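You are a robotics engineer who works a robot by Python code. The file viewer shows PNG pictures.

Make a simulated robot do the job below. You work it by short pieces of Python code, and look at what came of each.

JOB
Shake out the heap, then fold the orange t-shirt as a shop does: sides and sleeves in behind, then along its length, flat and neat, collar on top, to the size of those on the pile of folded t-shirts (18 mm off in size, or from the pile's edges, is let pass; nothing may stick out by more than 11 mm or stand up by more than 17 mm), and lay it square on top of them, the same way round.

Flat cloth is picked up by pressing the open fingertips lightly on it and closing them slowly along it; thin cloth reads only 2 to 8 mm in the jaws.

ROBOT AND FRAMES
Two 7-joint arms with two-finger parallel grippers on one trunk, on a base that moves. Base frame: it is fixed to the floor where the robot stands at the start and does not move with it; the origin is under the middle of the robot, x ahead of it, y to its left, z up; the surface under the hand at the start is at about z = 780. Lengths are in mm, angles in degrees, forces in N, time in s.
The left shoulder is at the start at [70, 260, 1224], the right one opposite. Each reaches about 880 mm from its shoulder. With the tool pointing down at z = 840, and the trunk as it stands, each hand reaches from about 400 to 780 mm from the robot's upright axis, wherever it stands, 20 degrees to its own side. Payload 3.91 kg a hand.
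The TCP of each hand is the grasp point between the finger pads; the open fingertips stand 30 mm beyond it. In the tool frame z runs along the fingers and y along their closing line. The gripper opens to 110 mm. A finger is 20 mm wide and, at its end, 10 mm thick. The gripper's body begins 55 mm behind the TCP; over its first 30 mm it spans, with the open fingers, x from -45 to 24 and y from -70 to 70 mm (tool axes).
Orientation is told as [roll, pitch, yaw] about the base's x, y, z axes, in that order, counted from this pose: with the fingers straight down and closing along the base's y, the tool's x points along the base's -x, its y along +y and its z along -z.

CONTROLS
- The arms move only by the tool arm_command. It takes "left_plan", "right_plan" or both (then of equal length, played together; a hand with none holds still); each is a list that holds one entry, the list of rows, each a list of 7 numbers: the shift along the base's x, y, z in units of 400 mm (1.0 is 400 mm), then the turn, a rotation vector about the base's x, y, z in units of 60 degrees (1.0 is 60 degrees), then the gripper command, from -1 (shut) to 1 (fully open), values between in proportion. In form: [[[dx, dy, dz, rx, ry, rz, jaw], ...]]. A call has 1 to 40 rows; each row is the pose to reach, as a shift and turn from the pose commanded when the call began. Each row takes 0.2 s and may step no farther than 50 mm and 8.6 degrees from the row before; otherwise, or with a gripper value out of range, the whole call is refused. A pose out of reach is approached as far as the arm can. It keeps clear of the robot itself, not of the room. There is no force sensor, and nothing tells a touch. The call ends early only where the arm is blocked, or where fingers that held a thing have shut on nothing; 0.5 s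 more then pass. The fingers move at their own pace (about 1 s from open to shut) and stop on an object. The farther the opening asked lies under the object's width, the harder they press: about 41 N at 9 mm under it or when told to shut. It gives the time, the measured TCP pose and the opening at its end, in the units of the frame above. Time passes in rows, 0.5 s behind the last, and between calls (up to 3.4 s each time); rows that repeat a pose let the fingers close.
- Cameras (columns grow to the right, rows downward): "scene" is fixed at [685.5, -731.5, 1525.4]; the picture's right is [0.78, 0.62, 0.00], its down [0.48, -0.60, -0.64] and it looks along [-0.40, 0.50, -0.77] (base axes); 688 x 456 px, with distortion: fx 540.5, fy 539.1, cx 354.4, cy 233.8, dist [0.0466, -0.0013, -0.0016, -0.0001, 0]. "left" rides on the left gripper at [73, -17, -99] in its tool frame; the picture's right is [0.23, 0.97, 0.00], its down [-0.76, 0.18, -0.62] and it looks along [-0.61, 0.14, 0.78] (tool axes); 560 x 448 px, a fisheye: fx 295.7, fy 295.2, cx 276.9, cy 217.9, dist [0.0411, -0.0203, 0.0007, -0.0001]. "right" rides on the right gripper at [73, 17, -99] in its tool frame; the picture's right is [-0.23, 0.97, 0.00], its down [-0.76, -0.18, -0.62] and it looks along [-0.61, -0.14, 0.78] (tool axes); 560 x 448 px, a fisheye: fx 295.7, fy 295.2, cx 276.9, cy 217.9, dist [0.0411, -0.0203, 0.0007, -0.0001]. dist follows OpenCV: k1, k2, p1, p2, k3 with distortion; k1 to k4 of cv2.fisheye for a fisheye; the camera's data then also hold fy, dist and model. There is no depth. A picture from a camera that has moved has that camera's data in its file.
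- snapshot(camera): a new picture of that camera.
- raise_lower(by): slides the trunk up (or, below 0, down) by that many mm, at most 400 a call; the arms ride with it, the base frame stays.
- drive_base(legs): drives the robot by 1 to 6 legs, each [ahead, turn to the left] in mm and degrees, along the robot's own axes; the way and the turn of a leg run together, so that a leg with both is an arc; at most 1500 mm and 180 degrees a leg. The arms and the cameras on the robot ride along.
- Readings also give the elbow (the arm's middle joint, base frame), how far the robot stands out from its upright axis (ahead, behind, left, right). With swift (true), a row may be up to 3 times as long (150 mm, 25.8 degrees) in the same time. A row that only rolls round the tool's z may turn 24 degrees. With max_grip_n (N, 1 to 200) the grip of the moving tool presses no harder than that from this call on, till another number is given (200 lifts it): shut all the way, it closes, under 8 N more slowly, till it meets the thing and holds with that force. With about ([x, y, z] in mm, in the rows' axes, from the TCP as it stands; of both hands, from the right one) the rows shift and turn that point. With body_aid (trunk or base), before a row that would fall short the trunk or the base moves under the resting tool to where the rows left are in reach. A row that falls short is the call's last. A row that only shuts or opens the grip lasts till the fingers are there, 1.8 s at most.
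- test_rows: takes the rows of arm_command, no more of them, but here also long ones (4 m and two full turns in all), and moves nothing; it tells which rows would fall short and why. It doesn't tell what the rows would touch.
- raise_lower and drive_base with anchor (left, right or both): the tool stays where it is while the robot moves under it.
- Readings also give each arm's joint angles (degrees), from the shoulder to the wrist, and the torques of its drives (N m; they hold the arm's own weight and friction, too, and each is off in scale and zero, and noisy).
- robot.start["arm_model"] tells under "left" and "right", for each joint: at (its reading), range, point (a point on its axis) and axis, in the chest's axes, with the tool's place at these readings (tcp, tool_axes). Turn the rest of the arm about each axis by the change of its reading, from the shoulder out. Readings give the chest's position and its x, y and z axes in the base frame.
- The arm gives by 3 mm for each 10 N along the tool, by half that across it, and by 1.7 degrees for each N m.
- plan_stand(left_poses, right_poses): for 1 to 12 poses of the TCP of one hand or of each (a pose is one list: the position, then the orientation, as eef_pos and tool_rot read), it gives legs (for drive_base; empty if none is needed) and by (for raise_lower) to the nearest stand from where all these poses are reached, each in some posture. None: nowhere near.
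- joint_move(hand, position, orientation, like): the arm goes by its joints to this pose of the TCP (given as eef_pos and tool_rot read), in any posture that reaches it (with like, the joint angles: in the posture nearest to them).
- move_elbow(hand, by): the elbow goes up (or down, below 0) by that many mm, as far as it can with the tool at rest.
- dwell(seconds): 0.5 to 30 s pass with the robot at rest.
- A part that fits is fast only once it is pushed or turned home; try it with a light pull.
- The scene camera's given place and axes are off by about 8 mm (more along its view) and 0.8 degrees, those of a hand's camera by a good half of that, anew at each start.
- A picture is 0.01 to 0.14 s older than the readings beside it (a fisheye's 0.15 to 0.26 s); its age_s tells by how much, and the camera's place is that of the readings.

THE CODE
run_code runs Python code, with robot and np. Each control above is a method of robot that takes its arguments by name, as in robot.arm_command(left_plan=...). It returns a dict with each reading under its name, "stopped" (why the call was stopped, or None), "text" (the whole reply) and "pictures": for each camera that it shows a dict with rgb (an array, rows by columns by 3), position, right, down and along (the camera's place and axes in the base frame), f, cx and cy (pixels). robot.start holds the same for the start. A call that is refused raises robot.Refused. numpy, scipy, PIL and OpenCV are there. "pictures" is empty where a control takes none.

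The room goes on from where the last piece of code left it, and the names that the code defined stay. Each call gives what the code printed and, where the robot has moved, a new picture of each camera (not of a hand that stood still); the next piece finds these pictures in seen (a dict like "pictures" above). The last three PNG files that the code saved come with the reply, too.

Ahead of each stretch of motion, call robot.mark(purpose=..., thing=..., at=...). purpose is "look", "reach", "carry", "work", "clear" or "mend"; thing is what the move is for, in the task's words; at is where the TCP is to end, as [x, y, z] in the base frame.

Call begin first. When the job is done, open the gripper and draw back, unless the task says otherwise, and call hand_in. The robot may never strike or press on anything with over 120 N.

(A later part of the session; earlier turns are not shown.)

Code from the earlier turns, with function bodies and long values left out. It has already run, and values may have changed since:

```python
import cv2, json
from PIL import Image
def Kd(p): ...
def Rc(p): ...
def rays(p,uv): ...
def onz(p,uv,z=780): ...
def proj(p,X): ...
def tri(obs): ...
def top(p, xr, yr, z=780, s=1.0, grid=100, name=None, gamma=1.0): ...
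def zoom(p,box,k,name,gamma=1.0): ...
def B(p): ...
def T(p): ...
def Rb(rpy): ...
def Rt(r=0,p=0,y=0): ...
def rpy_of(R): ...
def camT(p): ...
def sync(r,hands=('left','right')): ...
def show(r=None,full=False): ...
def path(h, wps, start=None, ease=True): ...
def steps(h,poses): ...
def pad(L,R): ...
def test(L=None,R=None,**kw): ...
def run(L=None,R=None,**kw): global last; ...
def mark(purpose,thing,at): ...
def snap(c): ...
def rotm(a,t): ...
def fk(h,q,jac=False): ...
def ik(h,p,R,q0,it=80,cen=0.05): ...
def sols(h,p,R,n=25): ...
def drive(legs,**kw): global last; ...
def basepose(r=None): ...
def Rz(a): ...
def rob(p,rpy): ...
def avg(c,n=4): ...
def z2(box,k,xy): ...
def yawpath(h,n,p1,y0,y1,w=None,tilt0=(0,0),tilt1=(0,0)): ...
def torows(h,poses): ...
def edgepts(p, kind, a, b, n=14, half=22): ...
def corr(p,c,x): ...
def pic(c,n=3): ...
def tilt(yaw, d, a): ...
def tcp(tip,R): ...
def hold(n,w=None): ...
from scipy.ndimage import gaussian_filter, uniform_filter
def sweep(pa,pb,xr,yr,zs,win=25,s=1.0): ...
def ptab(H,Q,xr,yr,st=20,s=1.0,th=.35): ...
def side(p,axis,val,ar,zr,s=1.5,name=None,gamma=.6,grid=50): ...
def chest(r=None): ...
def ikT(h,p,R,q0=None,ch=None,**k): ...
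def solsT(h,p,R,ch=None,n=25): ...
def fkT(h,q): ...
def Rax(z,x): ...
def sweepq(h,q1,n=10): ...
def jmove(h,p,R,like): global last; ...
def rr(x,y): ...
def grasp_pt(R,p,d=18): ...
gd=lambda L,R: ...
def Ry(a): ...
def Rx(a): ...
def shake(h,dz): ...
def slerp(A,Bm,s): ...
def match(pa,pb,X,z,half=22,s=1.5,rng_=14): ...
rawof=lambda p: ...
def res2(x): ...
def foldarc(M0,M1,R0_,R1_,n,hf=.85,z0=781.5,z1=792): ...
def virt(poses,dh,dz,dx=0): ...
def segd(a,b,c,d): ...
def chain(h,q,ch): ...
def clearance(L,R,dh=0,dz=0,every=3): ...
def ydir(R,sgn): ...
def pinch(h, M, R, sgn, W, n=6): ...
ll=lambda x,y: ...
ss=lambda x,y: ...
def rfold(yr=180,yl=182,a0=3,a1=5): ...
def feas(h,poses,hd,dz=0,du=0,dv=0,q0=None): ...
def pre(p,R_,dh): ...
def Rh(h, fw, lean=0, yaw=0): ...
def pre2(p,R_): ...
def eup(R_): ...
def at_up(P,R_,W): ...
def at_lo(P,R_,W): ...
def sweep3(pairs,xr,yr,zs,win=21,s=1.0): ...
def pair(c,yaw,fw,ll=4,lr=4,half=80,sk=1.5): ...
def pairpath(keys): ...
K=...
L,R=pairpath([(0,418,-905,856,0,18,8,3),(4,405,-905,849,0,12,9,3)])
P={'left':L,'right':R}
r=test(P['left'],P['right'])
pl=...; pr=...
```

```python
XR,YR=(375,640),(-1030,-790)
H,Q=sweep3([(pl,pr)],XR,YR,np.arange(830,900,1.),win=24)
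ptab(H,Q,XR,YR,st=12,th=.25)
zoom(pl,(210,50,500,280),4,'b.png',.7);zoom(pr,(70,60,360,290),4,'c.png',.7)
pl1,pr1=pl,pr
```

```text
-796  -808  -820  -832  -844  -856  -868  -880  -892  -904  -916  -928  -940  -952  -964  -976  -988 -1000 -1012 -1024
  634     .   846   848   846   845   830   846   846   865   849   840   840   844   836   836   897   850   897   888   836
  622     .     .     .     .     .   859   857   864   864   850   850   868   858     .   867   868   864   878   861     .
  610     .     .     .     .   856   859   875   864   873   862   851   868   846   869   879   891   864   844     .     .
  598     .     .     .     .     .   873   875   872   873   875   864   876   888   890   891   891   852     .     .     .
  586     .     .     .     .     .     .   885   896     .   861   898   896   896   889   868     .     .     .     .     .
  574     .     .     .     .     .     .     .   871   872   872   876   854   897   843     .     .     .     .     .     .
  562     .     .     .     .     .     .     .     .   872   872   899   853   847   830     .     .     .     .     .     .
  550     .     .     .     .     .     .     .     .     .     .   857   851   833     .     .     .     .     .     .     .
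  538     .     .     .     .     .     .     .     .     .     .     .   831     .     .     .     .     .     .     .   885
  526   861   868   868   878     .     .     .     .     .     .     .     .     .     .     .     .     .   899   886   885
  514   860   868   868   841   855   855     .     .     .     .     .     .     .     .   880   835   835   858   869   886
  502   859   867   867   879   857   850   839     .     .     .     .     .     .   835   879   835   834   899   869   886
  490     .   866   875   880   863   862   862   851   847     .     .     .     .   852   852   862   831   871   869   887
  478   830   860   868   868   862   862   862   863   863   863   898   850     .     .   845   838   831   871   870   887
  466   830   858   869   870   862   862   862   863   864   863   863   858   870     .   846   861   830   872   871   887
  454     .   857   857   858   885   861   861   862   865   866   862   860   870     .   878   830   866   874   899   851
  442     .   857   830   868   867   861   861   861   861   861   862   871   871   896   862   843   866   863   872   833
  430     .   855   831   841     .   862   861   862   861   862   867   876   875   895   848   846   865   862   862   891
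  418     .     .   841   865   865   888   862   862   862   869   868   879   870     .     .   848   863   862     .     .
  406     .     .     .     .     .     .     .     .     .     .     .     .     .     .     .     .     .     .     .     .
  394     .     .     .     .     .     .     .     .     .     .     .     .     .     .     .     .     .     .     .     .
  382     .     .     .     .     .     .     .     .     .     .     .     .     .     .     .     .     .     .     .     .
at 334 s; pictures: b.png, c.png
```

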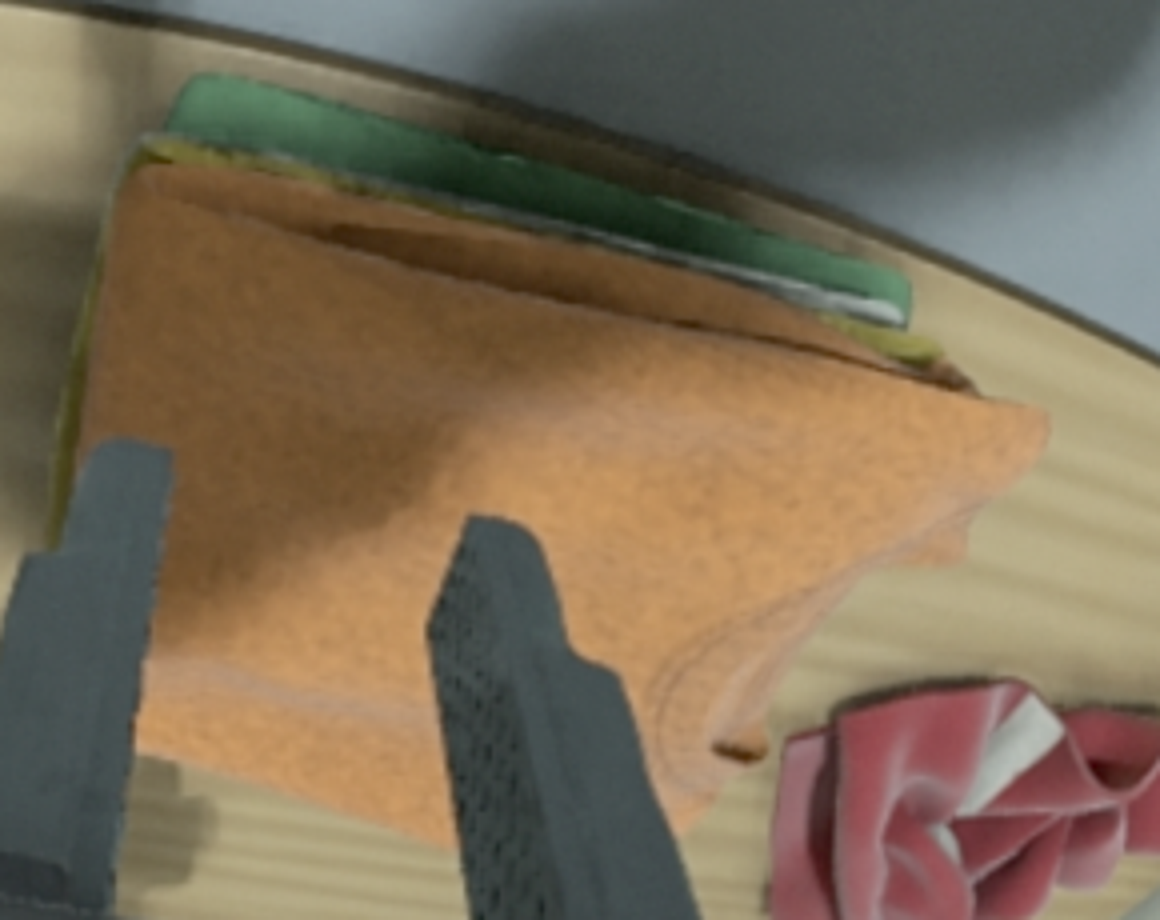

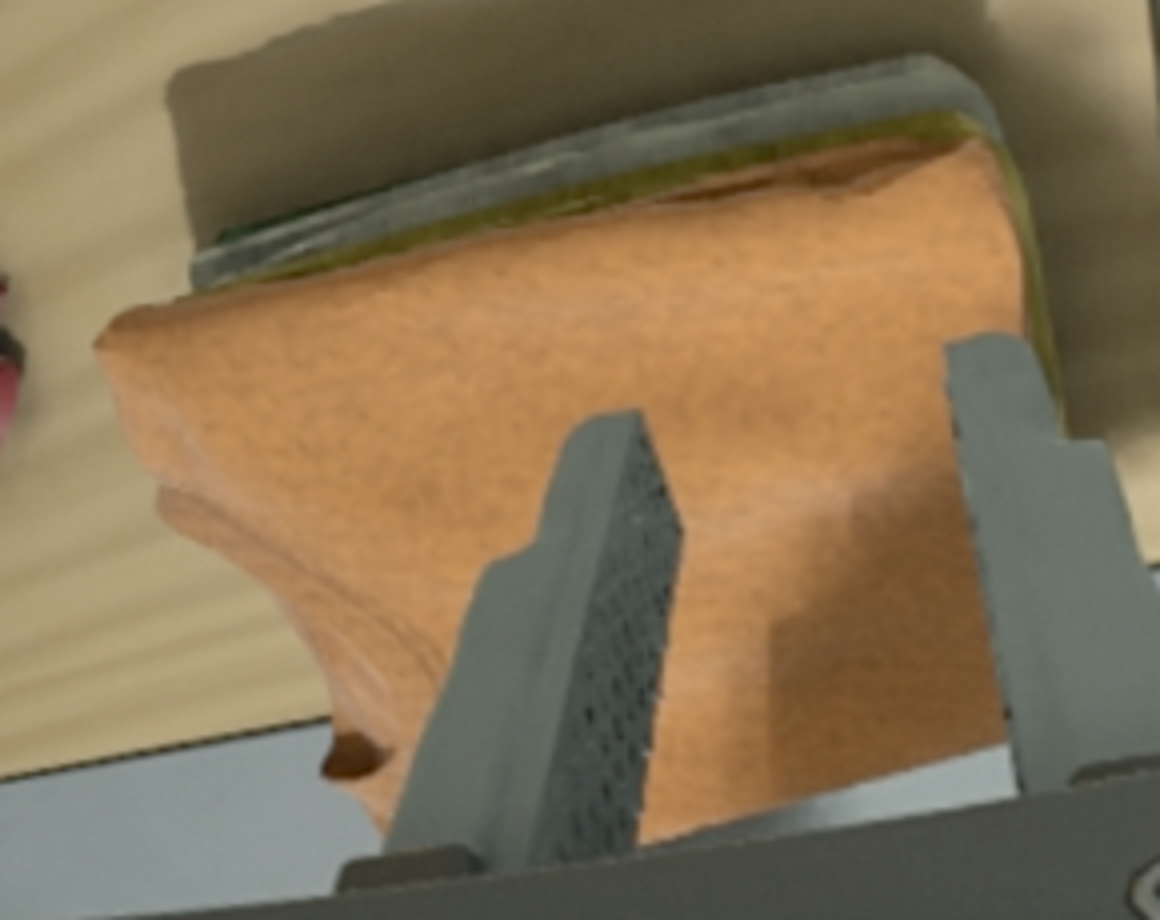

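```python
Rl=tilt(200,-20,8)
L=path('left',[(11,[665,-850,975],Rl,105)])
R=path('right',[(11,[500,-1050,1030],Rh('right',4,4),105)])
r=test(L,R);clearance(L,R,every=5)
if 'short' not in r['text']:
    mark('look','folded orange t-shirt on the pile',L[-1][0]);run(L,R);show()
    pl=pic('left');pr=pic('right')
    zoom(pl,(130,40,480,320),3,'b.png',.7);zoom(pr,(100,60,420,320),3,'c.png',.7)
```

```text
left 11 max step (np.float64(33.0), np.float64(9.7))
right 11 max step (np.float64(11.4), np.float64(0.6))
every row is in reach
0 min axis gap 220 [3, 3] [([105, -2, -103, 99, -68, 4, 141], np.float64(0.0)), ([108, 17, -122, 71, -69, 29, 13], np.float64(0.0))]
5 min axis gap 230 [3, 3] [([106, -3, -116, 73, -65, 18, 80], np.float64(0.0)), ([107, 11, -125, 56, -70, 35, 5], np.float64(0.0))]
10 min axis gap 218 [1, 1] [([102, -11, -133, 42, -64, 32, 31], np.float64(0.0)), ([106, 3, -132, 40, -69, 45, -1], np.float64(0.0))]
10 min axis gap 217 [1, 1] [([100, -11, -129, 40, -67, 30, 27], np.float64(0.0)), ([106, 3, -132, 40, -69, 45, -1], np.float64(0.0))]
Traceback (most recent call last):
  File "code149", line 6, in <module>
    mark('look','folded orange t-shirt on the pile',L[-1][0]);run(L,R);show()
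                                                              ~~~^^^^^
  File "code5", line 73, in run
    r=robot.arm_command(**a,**kw);last=r
Refused: row 5 steps farther than a row can; nothing moved
at 334 s; pictures: scene
```

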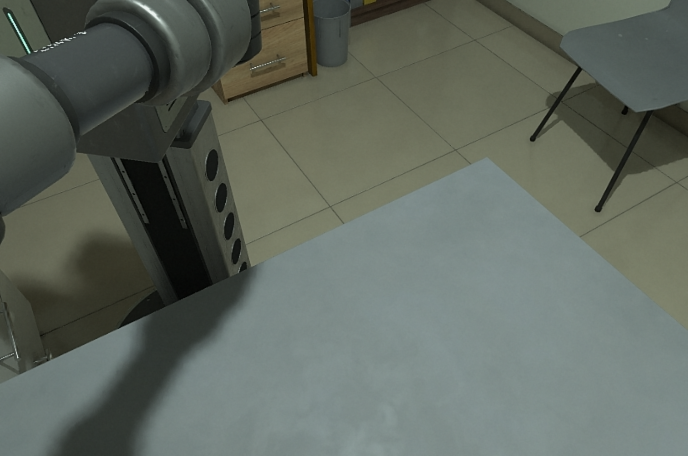

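```python
L=path('left',[(14,[665,-850,975],Rl,105)])
R=path('right',[(14,[495,-1040,1030],Rh('right',6,4),105)])
print(steps('left',L))
mark('look','folded orange t-shirt on the pile',L[-1][0]);run(L,R);show()
pl=pic('left');pr=pic('right')
zoom(pl,(130,40,480,320),3,'b.png',.7);zoom(pr,(100,60,420,320),3,'c.png',.7)
```

```text
(np.float64(25.8), np.float64(7.6))
left pos [ 664.8 -850.4  974.3] rpy [   5.1    6.1 -159.9] w 105.0 | cmd [ 665. -850.  975.] q [101.7, -11.2, -133.1, 42.5, -63.1, 32.6, 30.9] elbow [ 541. -608. 1277.]
right pos [  494.4 -1040.5  1029.6] rpy [-6.2 -4.1 90.4] w 104.6 | cmd [  495. -1040.  1030.] q [107.9, 8.8, -127.7, 52.8, -64.2, 38.5, 6.7] elbow [ 238. -953. 1322.]
t 337.0 stopped None base [ 106.9 -443.4] -41.5 chest z 1223.2
at 337 s; pictures: scene, right, left, b.png, c.png
```

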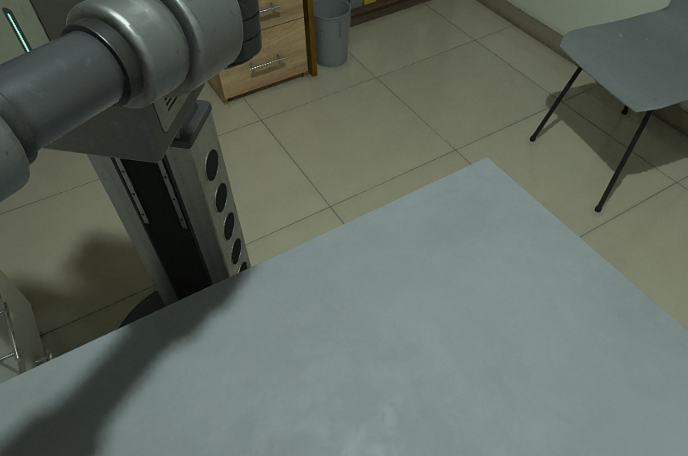

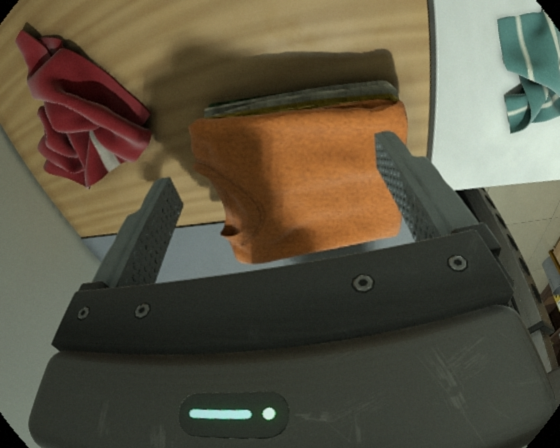

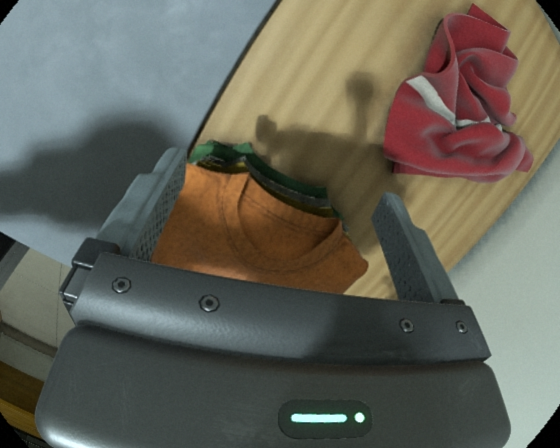

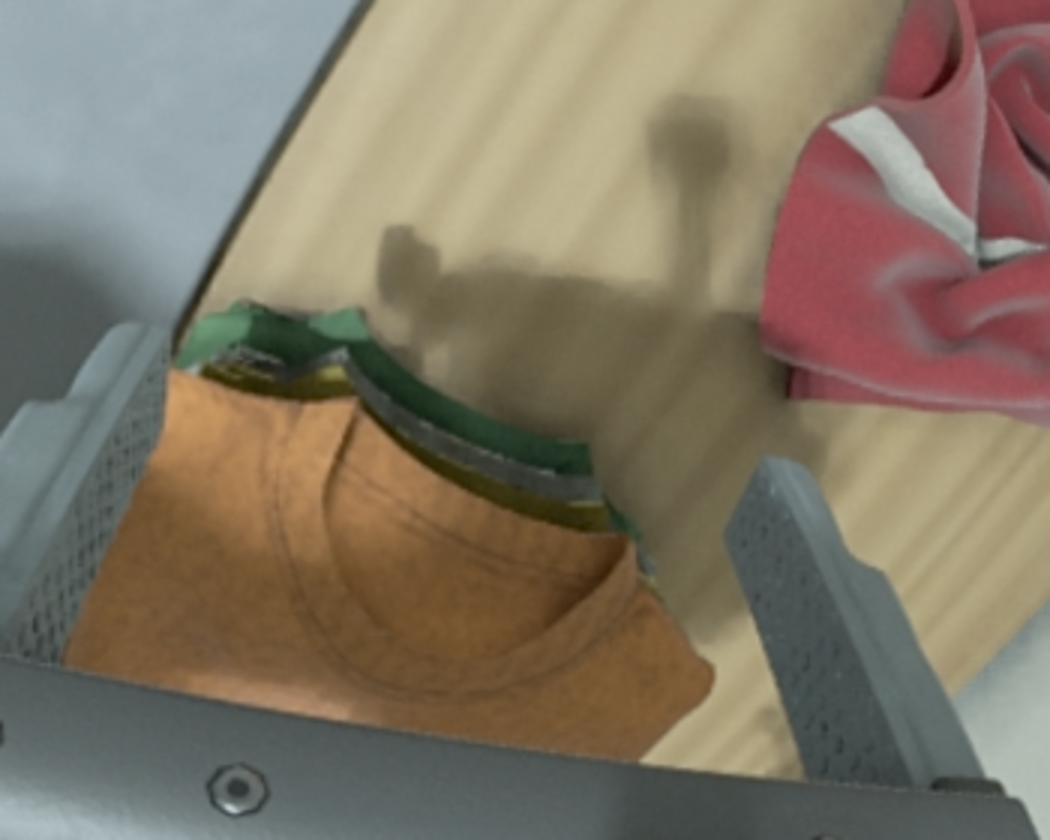

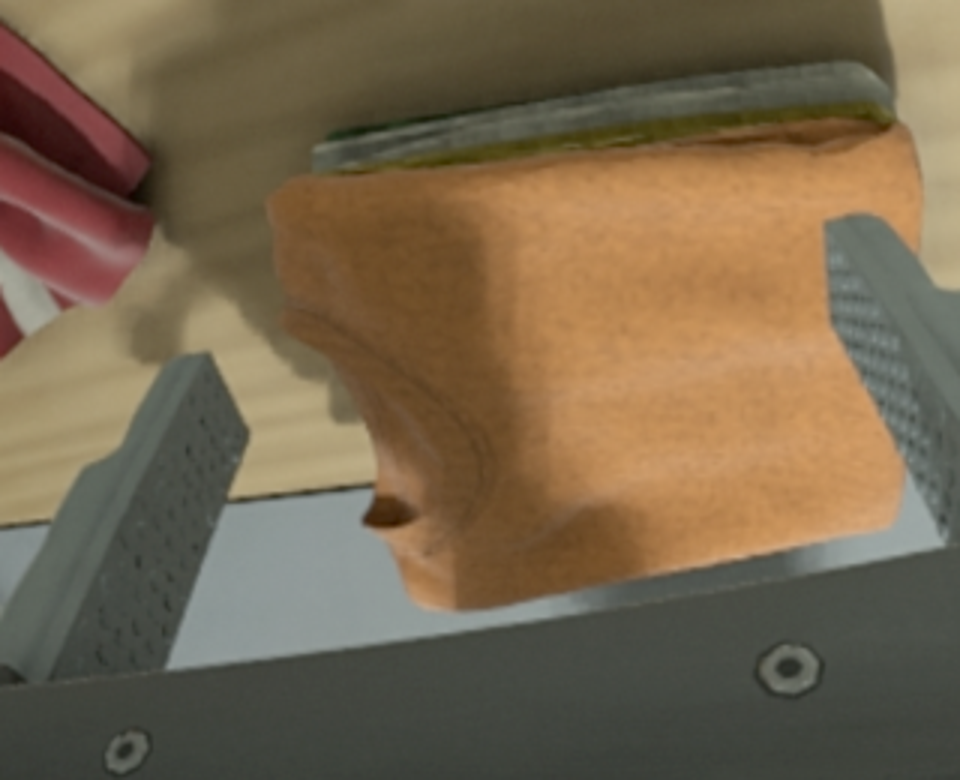

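```python
pl2,pr2=pl,pr
def sweepN(ps_,xr,yr,zs,win=21,s=1.0):
    sc=[];n=len(ps_)
    for z in zs:
        ims=[]
        for p in ps_:
            rgb=top(p,xr,yr,z,s,0).astype(float);m=((rgb[...,0]>1.5*rgb[...,2]+5)&(rgb[...,0]>1.25*rgb[...,1])&(rgb[...,1]>1.25*rgb[...,2])).astype(float)
            a=np.log(rgb.mean(2)+10);g=lambda x,sg:gaussian_filter(x*m,sg)/(gaussian_filter(m,sg)+1e-6)
            ims.append((np.clip(g(a,1.2*s)-g(a,3.5*s),-.02,.02)*m,m))
        num=0;den=0
        for i in range(n):
            for j in range(i):
                (a,ma),(b,mb)=ims[i],ims[j];m=ma*mb;w=win*s/3.5;f=lambda x:gaussian_filter(x*m,w);k=gaussian_filter(m,w)
                num=num+k*f(a*b)/np.sqrt(f(a*a)*f(b*b)+1e-12);den=den+k
        sc.append(num/(den+.4))
    sc=np.array(sc);return np.array(zs)[sc.argmax(0)],sc.max(0)
H,Q=sweepN([pl1,pr1,pl2,pr2],XR,YR,np.arange(830,900,1.),win=22)
ptab(H,Q,XR,YR,st=12,th=.15)
c=lambda x,y,box,k:(box[0]+(x+.5)/k-.5,box[1]+(y+.5)/k-.5)
b1,b2,b3,b4=(210,50),(70,60),(130,40),(100,60)
print('R shoulder',tri([(pr1,c(95,347,b2,4)),(pl2,c(714,668,b3,3)),(pr2,c(268,203,b4,3))]))
print('L collar tip',tri([(pl1,c(966,560,b1,4)),(pr1,c(321,772,b2,4)),(pl2,c(357,397,b3,3)),(pr2,c(363,519,b4,3))]))
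print('R collar tip',tri([(pl1,c(766,752,b1,4)),(pr1,c(157,507,b2,4)),(pl2,c(629,536,b3,3)),(pr2,c(283,322,b4,3))]))
print('L shoulder',tri([(pl1,c(1047,412,b1,4)),(pl2,c(168,372,b3,3)),(pr2,c(418,606,b4,3))]))
top(pr2,(340,680),(-1040,-770),858,3,50,'c.png',.7);top(pl2,(480,680),(-1040,-770),852,3,50,'b.png',.7)
```

```text
-796  -808  -820  -832  -844  -856  -868  -880  -892  -904  -916  -928  -940  -952  -964  -976  -988 -1000 -1012 -1024
  634     .     .   836   846   848   859     .     .     .     .     .     .     .     .     .     .     .   832     .     .
  622     .   869   871   844   861   860   850   849   848   846   846   848     .   859   862   863   835   849     .     .
  610     .   872   872   886   860   860   851   858   884   854   852   867   858   859   864   864   868   860     .     .
  598     .   877   877   872   860   861   862   863   831   885   853   867   866   873   866   865   868   878   872     .
  586     .   876   877   877   876   869   857   865   899   869   869     .   899   872   868   868   873   872   872     .
  574   864   873   877   876   876   877   877   867   872   876   876   876   876   874   877   876   876   881   880     .
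  562   866   849   876   875   876   877   877   877   877   877   876   876   876   876   877   876   880   880   880     .
  550   855   855   875   873   874   875   876   876   876   876   876   877   884   881   881   880   880   880   840     .
  538   835   871   874   832   868   874   874   831   876   834   863   878   879   875   877   870   833   876   874   838
  526     .   871     .   869   891   846   886   892   858   861   859   874   876   876   877   873   873   875   874   894
  514     .     .     .     .   840   863   861   857   857   833   851   845   874   873   867   874   873   874   880   897
  502   859   867   867   880   864   863   863   872     .     .     .   837   874   896   868   867   834   875   880   897
  490   830   866   875   881   863   862   862   875   880   863     .   884   870   895   862   862   863   876   880   897
  478   847   866   867   881   863   862   862   864   863   863   863   869   870   874   861   862   868   875   880   899
  466   833   865   866   866   873   862   872   863   864   863   863   868   870   874   868   862   868   875   882   899
  454   842   856   865   870   869   861   872   863   863   867   863   869   870   871   862   862   876   876   887   899
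  442   847   856   863   869   867   861   861   861   861   861   862   871   871   871   862   863   866   875   897   897
  430   842   855   862   867   865   862   861   862   861   861   866   866   870   870   867   862   878   875   897   897
  418     .   854   862   865   865   863   862   862   862   869   875   880   870     .   848   849   871   875   872   897
  406     .   854   863   864   865   864   864   869   863   869   880     .     .     .   839   862   869   867   873     .
  394     .   854   860     .   864   857   854     .     .     .     .     .     .     .   835   859   862   862     .     .
  382     .     .     .     .     .     .     .     .     .     .     .     .     .     .     .     .     .     .     .     .
R shoulder (array([  605.03133629, -1014.15313091,   861.8002204 ]), [1.4, 0.9, 0.6])
L collar tip (array([ 629.92929231, -852.97868784,  857.2741967 ]), [1.0, 0.7, 1.2, 1.0])
R collar tip (array([ 627.72640523, -958.19200297,  847.58747712]), [1.3, 2.1, 1.4, 0.9])
L shoulder (array([ 616.13560771, -800.76718894,  865.67034653]), [2.6, 1.8, 2.4])
at 337 s; pictures: c.png, b.png
```

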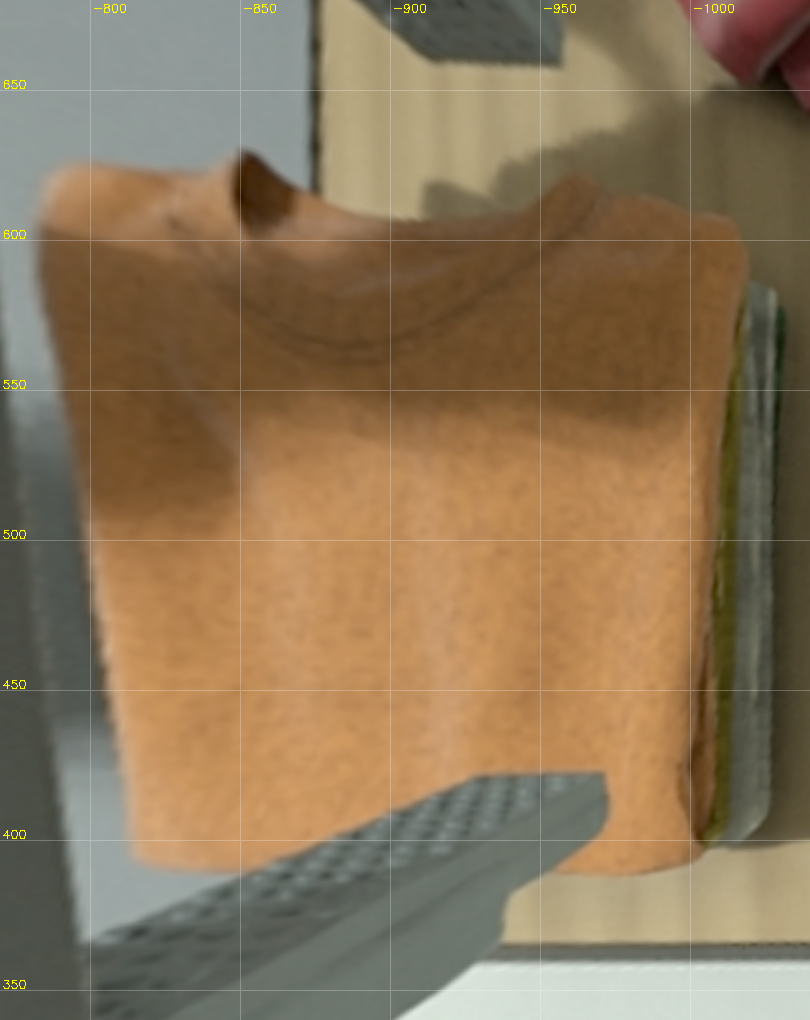

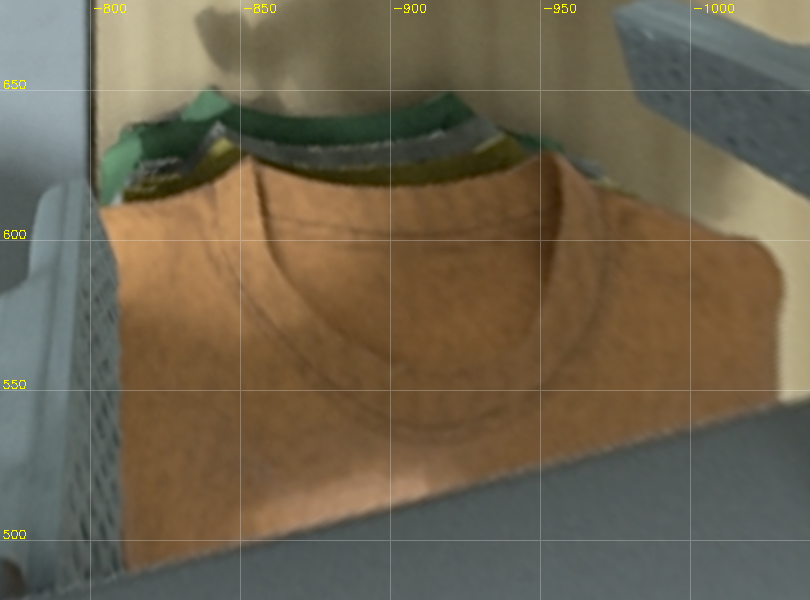

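```python
def wall(h,u,vface,z,fw,lean,W=24):
    # the fingers' narrow inner side stands at vface
    s=1 if h=='left' else -1;R_=Rh(h,fw,lean);return (tcp([u,vface+s*10,z],R_),R_,W)
L=path('left',[(8,np.array([620,-765,950]),Rh('left',4,12,-25),50),(8,)+wall('left',580,-778,850,4,22)])
R=path('right',[(8,np.array([535,-1052,950]),Rh('right',20,2),50),(8,)+wall('right',578,-1034,856,28,0)])
r=test(L,R);clearance(L,R,every=5)
r2=test(L+path('left',[(6,)+wall('left',580,-809,843,4,3)],start=L[-1]),R+path('right',[(6,)+wall('right',578,-1000,843,28,0)],start=R[-1]))
```

```text
left 16 max step (np.float64(17.4), np.float64(7.9))
right 16 max step (np.float64(14.9), np.float64(2.4))
every row is in reach
0 min axis gap 232 [1, 1] [([101, -10, -128, 42, -67, 29, 29], np.float64(0.0)), ([107, 9, -125, 51, -67, 37, 5], np.float64(0.0))]
5 min axis gap 291 [3, 3] [([98, 12, -106, 76, -69, 8, 70], np.float64(0.0)), ([98, 14, -115, 54, -59, 22, 5], np.float64(0.0))]
10 min axis gap 294 [3, 3] [([90, 20, -100, 93, -64, -8, 100], np.float64(0.0)), ([90, 16, -108, 53, -51, 12, 2], np.float64(0.0))]
15 min axis gap 288 [3, 3] [([83, 21, -99, 98, -61, -21, 113], np.float64(0.0)), ([84, 15, -103, 51, -47, 6, -2], np.float64(0.0))]
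15 min axis gap 288 [3, 3] [([82, 21, -98, 98, -61, -22, 112], np.float64(0.0)), ([83, 15, -100, 50, -48, 5, -4], np.float64(0.0))]
left 22 max step (np.float64(17.4), np.float64(7.9))
right 22 max step (np.float64(14.9), np.float64(2.4))
every row is in reach
at 337 s; pictures: scene
```

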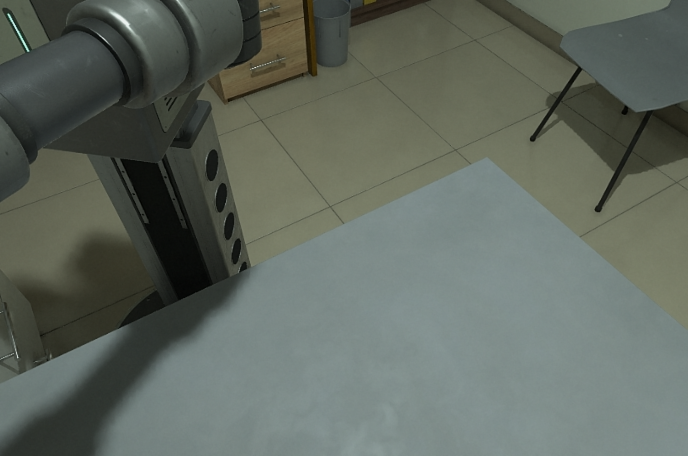

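```python
mark('reach','shoulders of the orange t-shirt on the pile',R[-1][0]);run(L,R);show()
pl=pic('left',5);pr=pic('right',5);pl3,pr3=pl,pr
zoom(pl,(20,60,420,300),3,'b.png',.65);zoom(pr,(160,60,560,300),3,'c.png',.65)
```

```text
left pos [ 577.4 -757.3  877.1] rpy [  4.2 -21.9 -91.4] w 23.9 | cmd [ 578.1 -756.8  877.7] q [84.3, 20.4, -101.6, 97.8, -58.8, -20.4, 113.7] elbow [ 672. -458. 1181.]
right pos [  564.  -1044.6   882.4] rpy [-27.7   0.2  90.1] w 23.9 | cmd [  563.9 -1044.    882.5] q [88.5, 14.0, -117.2, 53.8, -37.9, 12.0, 8.3] elbow [ 224. -981. 1199.]
t 340.4 stopped None base [ 106.9 -443.4] -41.5 chest z 1223.2
at 340 s; pictures: scene, right, left, b.png, c.png
```

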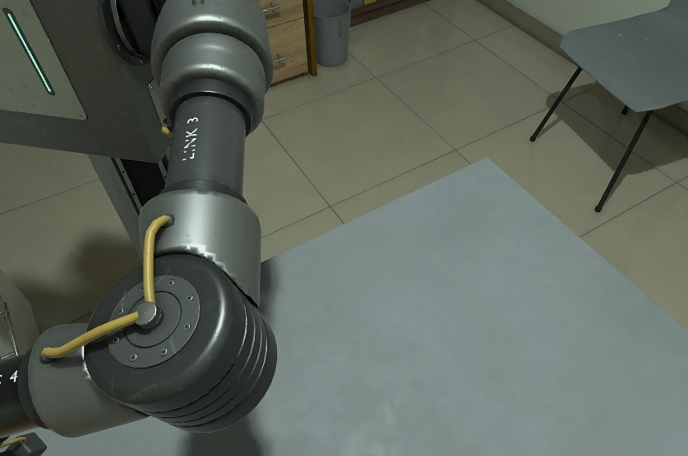

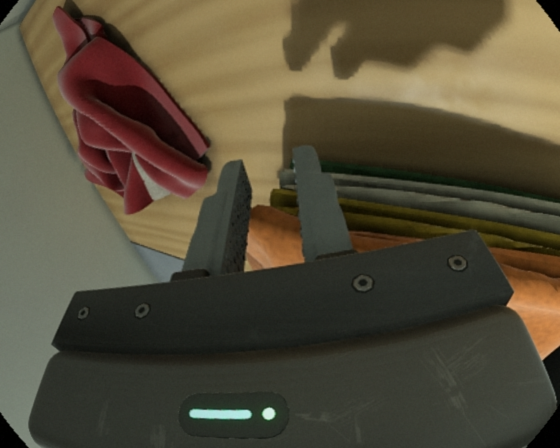

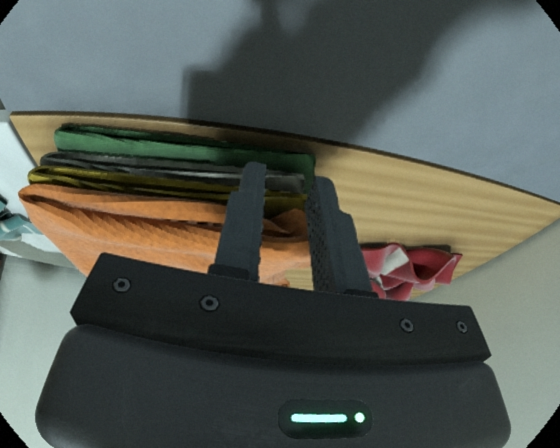

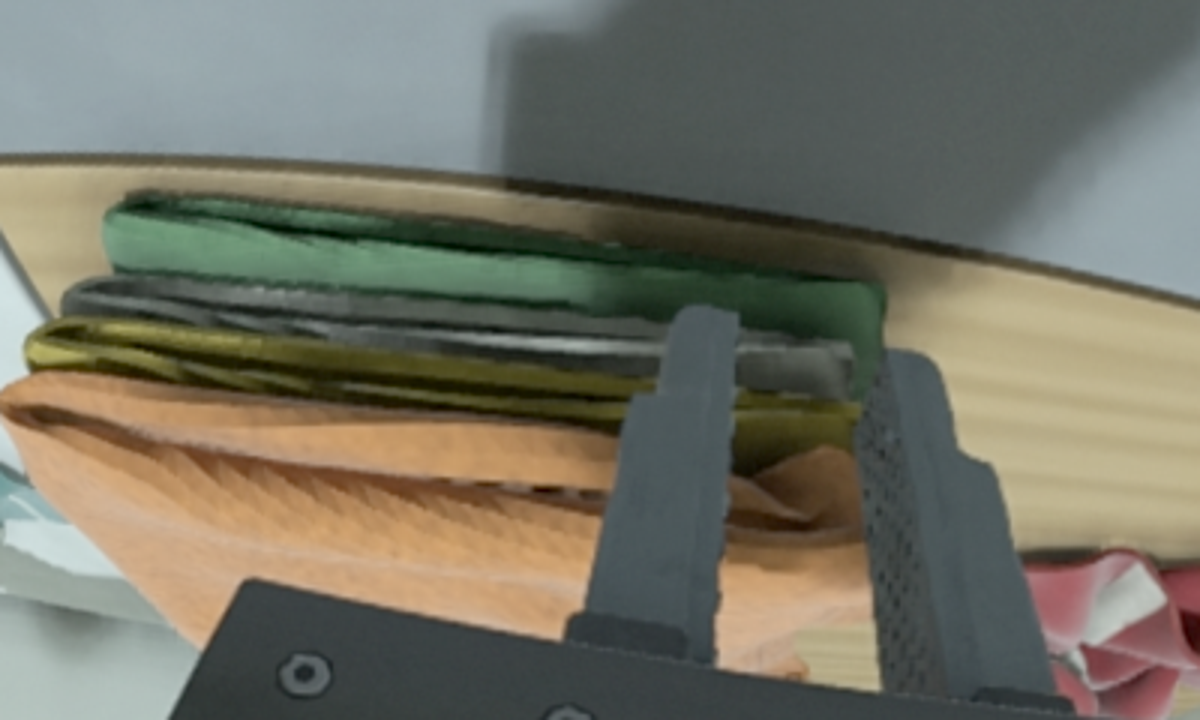

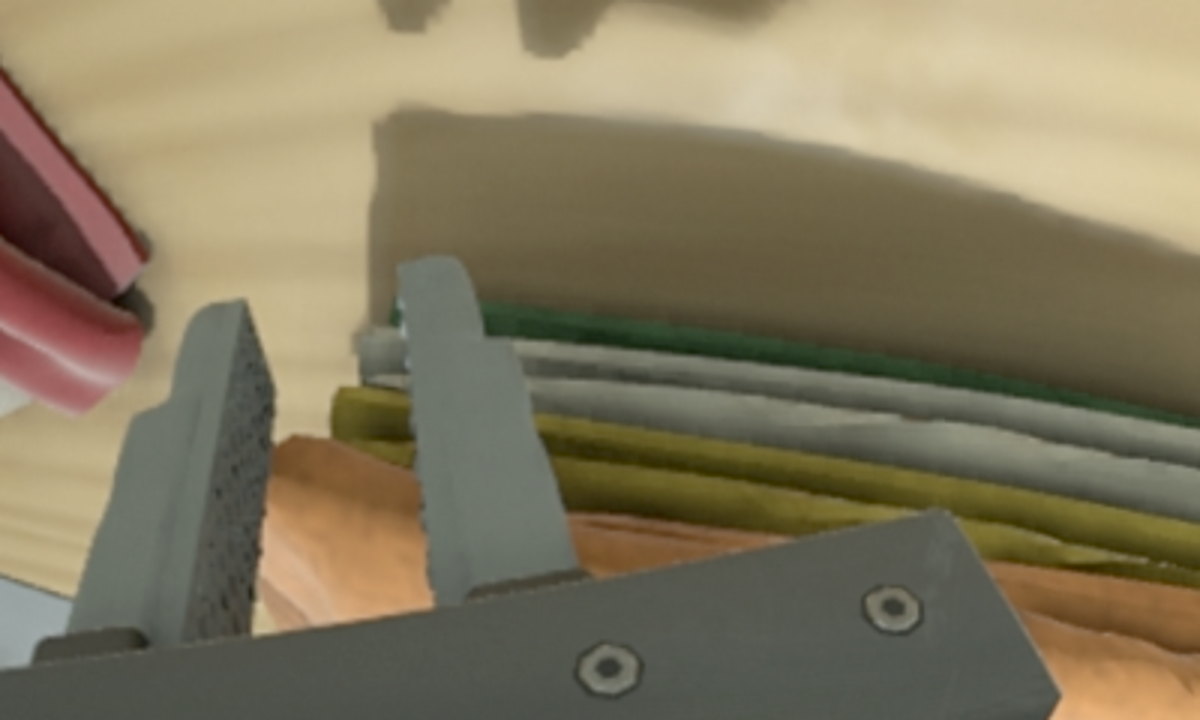

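```python
def sideview(p,v,ur,zr,s,name,gamma=.65):
    us=np.arange(ur[0],ur[1],1/s);zs=np.arange(zr[1],zr[0],-1/s);U,Z=np.meshgrid(us,zs)
    uv=proj(p,np.c_[U.ravel(),np.full(U.size,v),Z.ravel()]).astype(np.float32)
    im=cv2.remap(np.ascontiguousarray(p['rgb']),uv[:,0].reshape(U.shape),uv[:,1].reshape(U.shape),cv2.INTER_CUBIC);im=(255*(im/255.)**gamma).astype(np.uint8)
    for z in range(int(np.ceil(zr[0]/20))*20,zr[1],20):
        y=int((zr[1]-z)*s);cv2.line(im,(0,y),(14,y),(255,255,0),1);cv2.line(im,(im.shape[1]-14,y),(im.shape[1],y),(255,255,0),1);cv2.putText(im,str(z),(16,y+4),0,.4,(255,255,0),1)
    for u in range(int(np.ceil(ur[0]/50))*50,ur[1],50):
        x=int((u-ur[0])*s);cv2.line(im,(x,0),(x,14),(255,255,0),1);cv2.putText(im,str(u),(x+2,24),0,.4,(255,255,0),1)
    Image.fromarray(im).save(name)
print(pl['position'],pr['position'])
sideview(pl,-806,(360,660),(770,910),4,'b.png');sideview(pr,-1006,(360,660),(770,910),4,'c.png')
zoom(pl2,(170,130,390,290),5,'a.png',.5)
```

```text
[ 549.76102355 -646.55261181  940.94809513] [  502.30966632 -1116.06575018   963.64146762]
at 340 s; pictures: b.png, c.png, a.png
```

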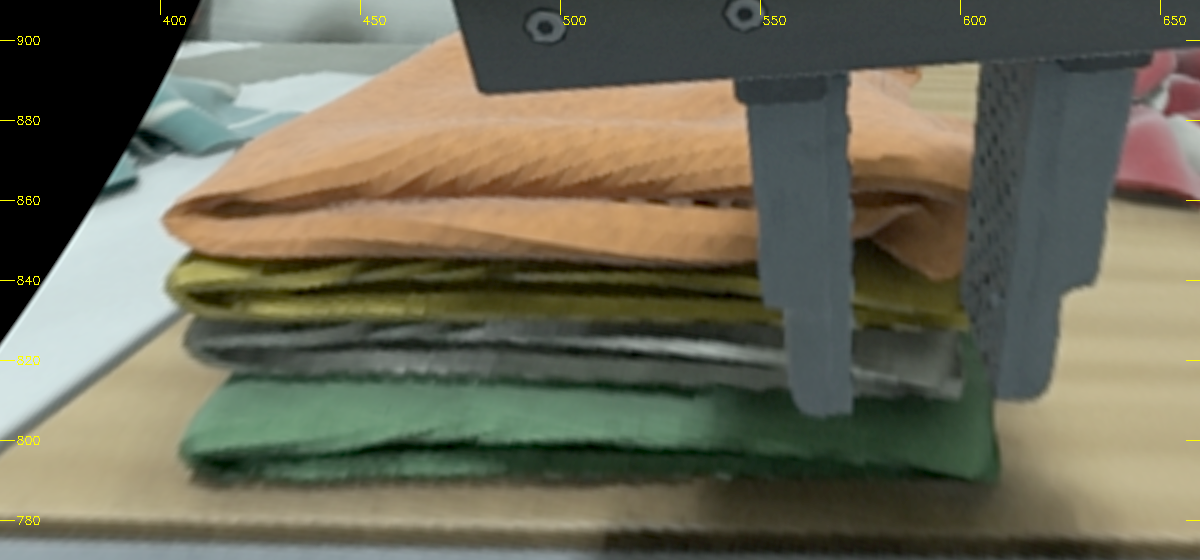

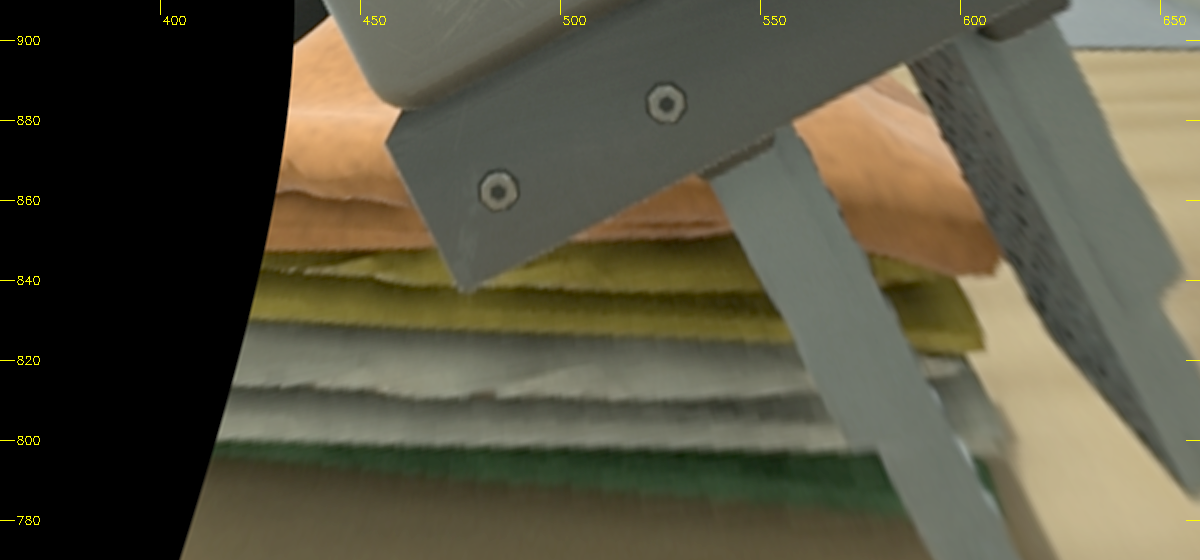

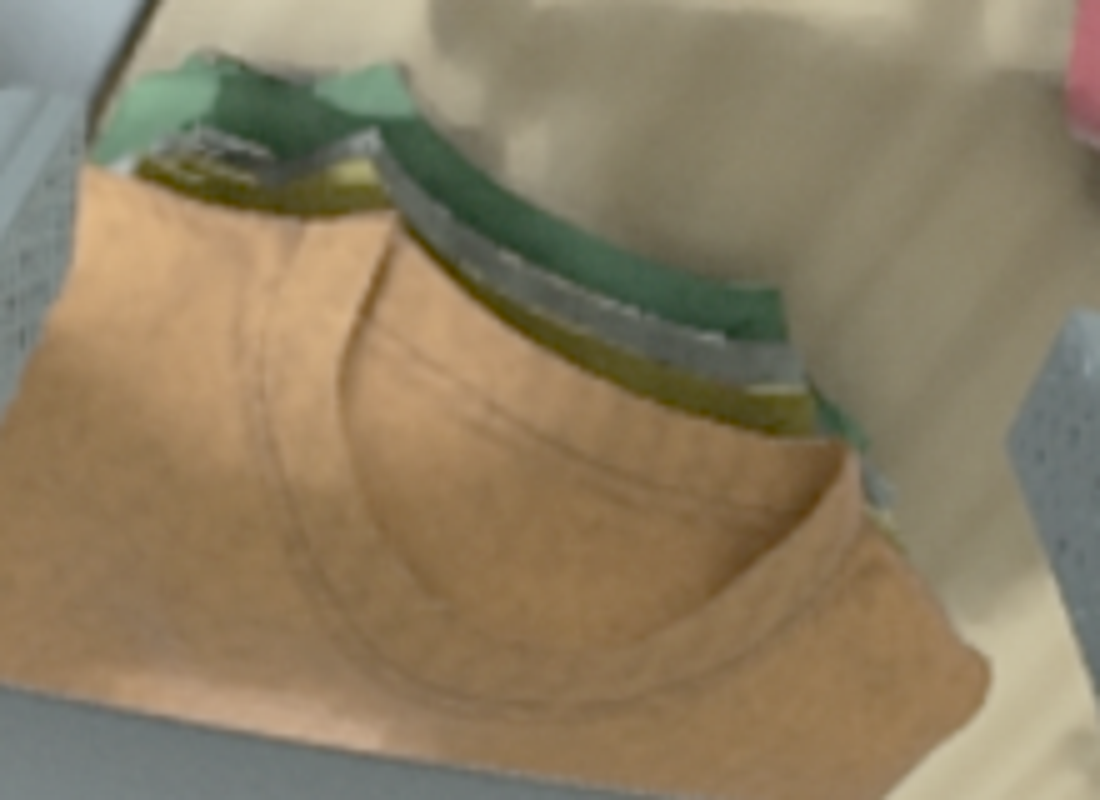

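```python
L=path('left',[(4,)+wall('left',588,-793,858,4,3,20),(6,)+wall('left',588,-809,850,4,0,20)])
R=path('right',[(4,)+wall('right',592,-1025,856,28,0,12),(6,)+wall('right',592,-999,843,28,0,12)])
r=test(L,R)
if 'short' not in r['text']:
    mark('mend','shoulders of the orange t-shirt on the pile',R[-1][0]);run(L,R);show()
    pl=pic('left');pr=pic('right')
    zoom(pl,(20,60,420,300),3,'b.png',.65);zoom(pr,(160,60,560,300),3,'c.png',.65)
```

```text
left 10 max step (np.float64(9.3), np.float64(6.5))
right 10 max step (np.float64(6.6), np.float64(0.0))
every row is in reach
left pos [ 585.3 -798.8  880. ] rpy [  4.2  -0.3 -90.1] w 19.9 | cmd [ 585.9 -799.   879.9] q [92.3, -1.8, -115.1, 66.0, -68.9, 8.1, 110.8] elbow [ 588. -575. 1225.]
right pos [  577.2 -1010.8   872. ] rpy [-28.3   0.1  89.9] w 11.5 | cmd [  577.9 -1009.    869.5] q [87.9, 11.9, -117.6, 56.9, -36.5, 8.1, 12.4] elbow [ 234. -972. 1195.]
t 343.2 stopped None base [ 107.1 -443.5] -41.5 chest z 1223.0
at 344 s; pictures: scene, right, left, b.png, c.png
```

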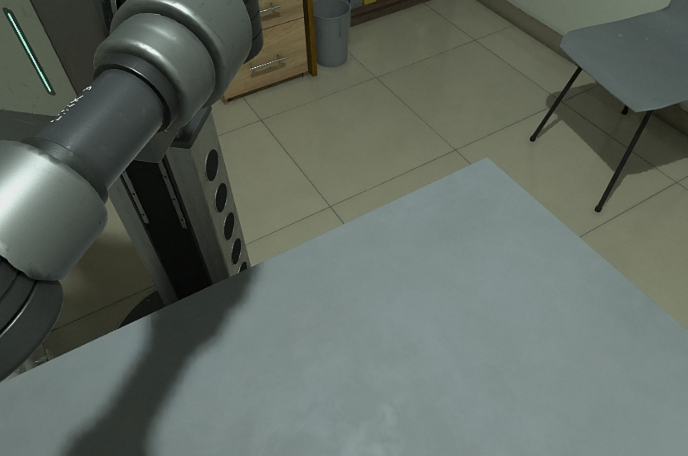

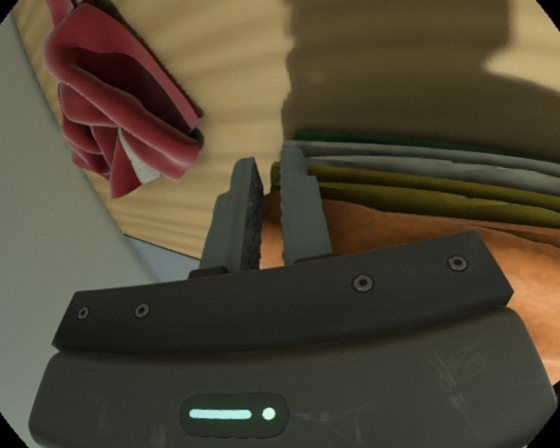

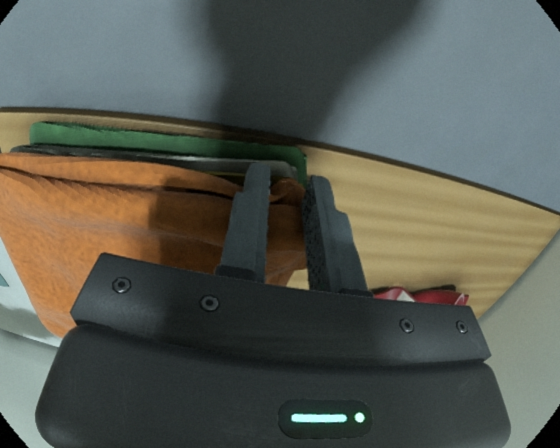

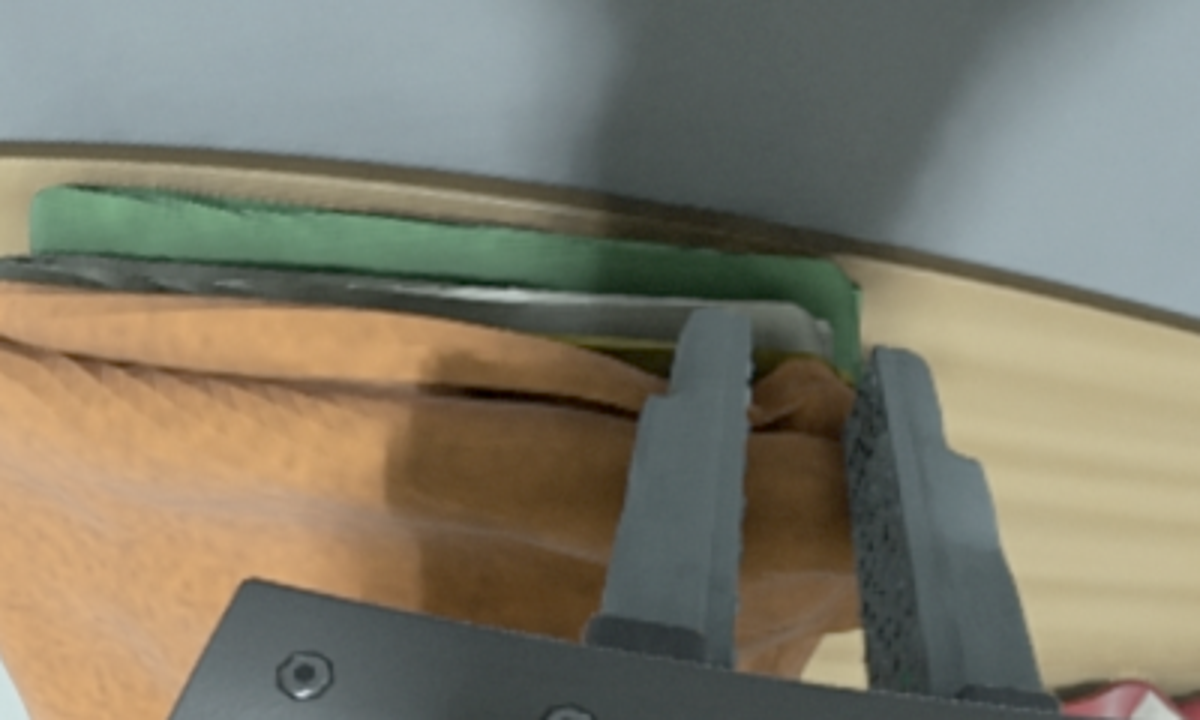

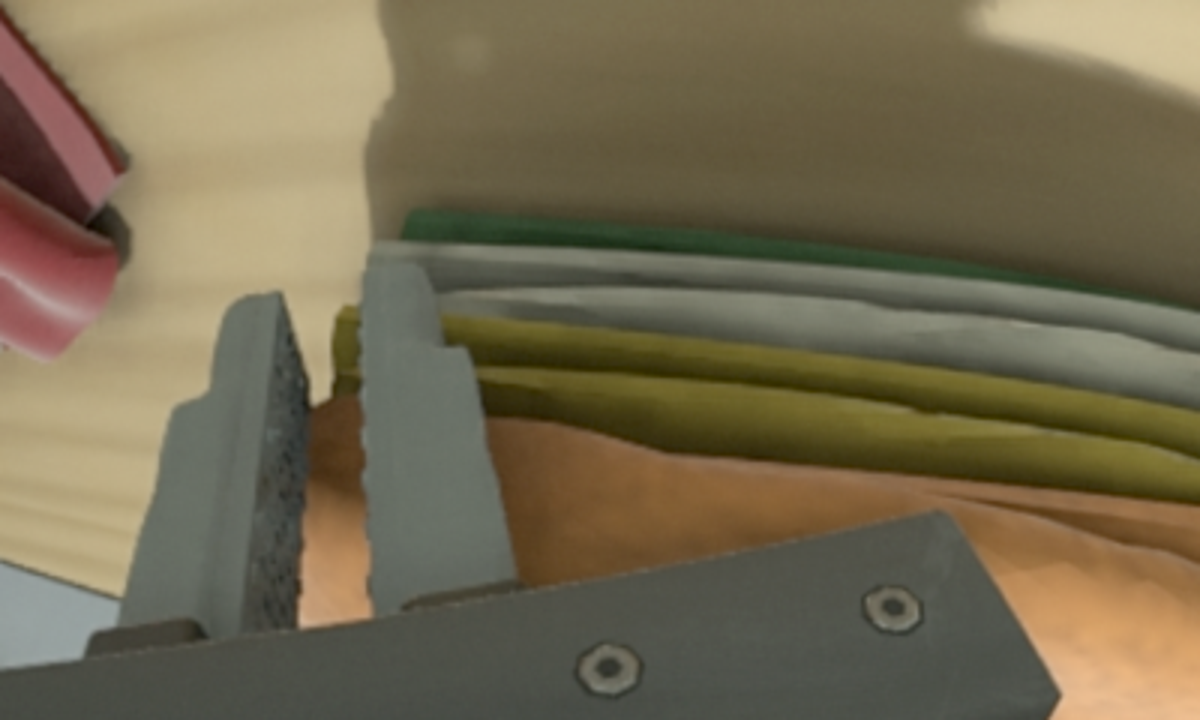

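```python
L=path('left',[(3,)+wall('left',588,-795,851,4,0,20),(3,)+wall('left',586,-782,885,4,4,40),(6,np.array([530,-785,1020]),Rh('left',4,6),105)])
R=path('right',[(3,)+wall('right',592,-1018,848,28,0,12),(3,)+wall('right',585,-1032,885,26,0,40),(6,np.array([505,-1030,1025]),Rh('right',8,3),105)])
r=test(L,R)
if 'short' not in r['text']:
    mark('clear','orange t-shirt on the pile',R[-1][0]);run(L,R);show()
    pl=pic('left',5);pr=pic('right',5);pl4,pr4=pl,pr
    top(pl,(360,660),(-1040,-770),866,3,50,'b.png',.7);top(pr,(360,660),(-1040,-770),866,3,50,'c.png',.7)
    H,Q=sweepN([pl,pr],XR,YR,np.arange(840,900,1.),win=26);ptab(H,Q,XR,YR,st=12,th=.15)
```

```text
left 12 max step (np.float64(27.0), np.float64(1.8))
right 12 max step (np.float64(29.8), np.float64(4.3))
every row is in reach
left pos [ 529.5 -785.3 1019.8] rpy [  3.8  -6.1 -90.4] w 105.4 | cmd [ 530. -785. 1020.] q [108.6, 3.3, -107.9, 90.5, -70.6, 11.6, 128.9] elbow [ 599. -542. 1336.]
right pos [  504.2 -1030.3  1025.1] rpy [-8.  -2.9 90.6] w 104.8 | cmd [  505. -1030.  1025.] q [107.0, 9.7, -123.5, 55.4, -64.2, 33.0, 8.5] elbow [ 236. -956. 1318.]
t 347.1 stopped None base [ 107.  -443.5] -41.5 chest z 1224.1
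       -796  -808  -820  -832  -844  -856  -868  -880  -892  -904  -916  -928  -940  -952  -964  -976  -988 -1000 -1012 -1024
  634     .     .     .     .     .     .     .     .     .     .     .     .     .     .     .     .     .     .     .     .
  622     .     .   848   847     .     .     .     .     .     .     .     .   852   851   850     .     .     .     .     .
  610   871   871   871   864   868     .   854   855     .     .   847   851   853   852   867   866     .   840     .     .
  598   871   876     .   864   868   874   855   857   863     .     .   852   840   843   867   840   840   840     .     .
  586   871   878   881   864   874   874   874     .     .   890   890   890   879   855   856   884   871   870     .     .
  574   871   871   879   879   890   856     .     .     .   890   872   876   892   854   855   884   875   843     .     .
  562   871   871   849   876   877   882   883   883   882     .   873   876   893   854   854   848   874     .     .     .
  550   871   848   848     .   898   867   858   883   882   869   897   877   877   854   841   853     .     .     .     .
  538   864   871   882   876   876   898   858     .     .   876   880   882   877   851   842   842     .     .     .     .
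  526   864   871   883   853   853   847   846     .     .   878   880   882   882   873   861   886   850   850     .     .
  514   865   871   883   848   850   870   892   892     .   880   878   877   872   872   866   867   844   868     .     .
  502   864   864   873   886   846   895     .   848   899   898   850   884   871   853   868   868   866   867     .     .
  490     .     .   874     .   846   846   875   880   898   886   851   883   884   870   868   868   872   842     .     .
  478   863   863   840   885   863   846   840   859   859   886   886   864   864   865   862   862   868   867     .     .
  466     .   863   873   874   886   879   869   858   859   859   864   863   844   865   862   862   870   867     .     .
  454     .     .   875   878   886   865   869   858   869   859   883   858   875   859   863   870   870   864     .     .
  442   859   859   877   878     .   862     .     .     .     .   883   858   858   859   864   850   850   863     .     .
  430     .   858   868   868   877   863     .     .     .     .     .     .     .     .     .   841   845     .     .     .
  418     .   857   866   842   886   858   898   843     .     .     .     .     .     .     .     .     .     .     .     .
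  406     .   857   864   853   880   880   880     .     .     .     .     .     .     .     .     .     .     .     .     .
  394     .   857   863     .   880     .     .     .     .     .     .     .     .     .     .     .     .     .     .     .
  382     .     .     .     .     .     .     .     .     .     .     .     .     .     .     .     .     .     .     .     .
at 347 s; pictures: scene, right, left, b.png, c.png
```

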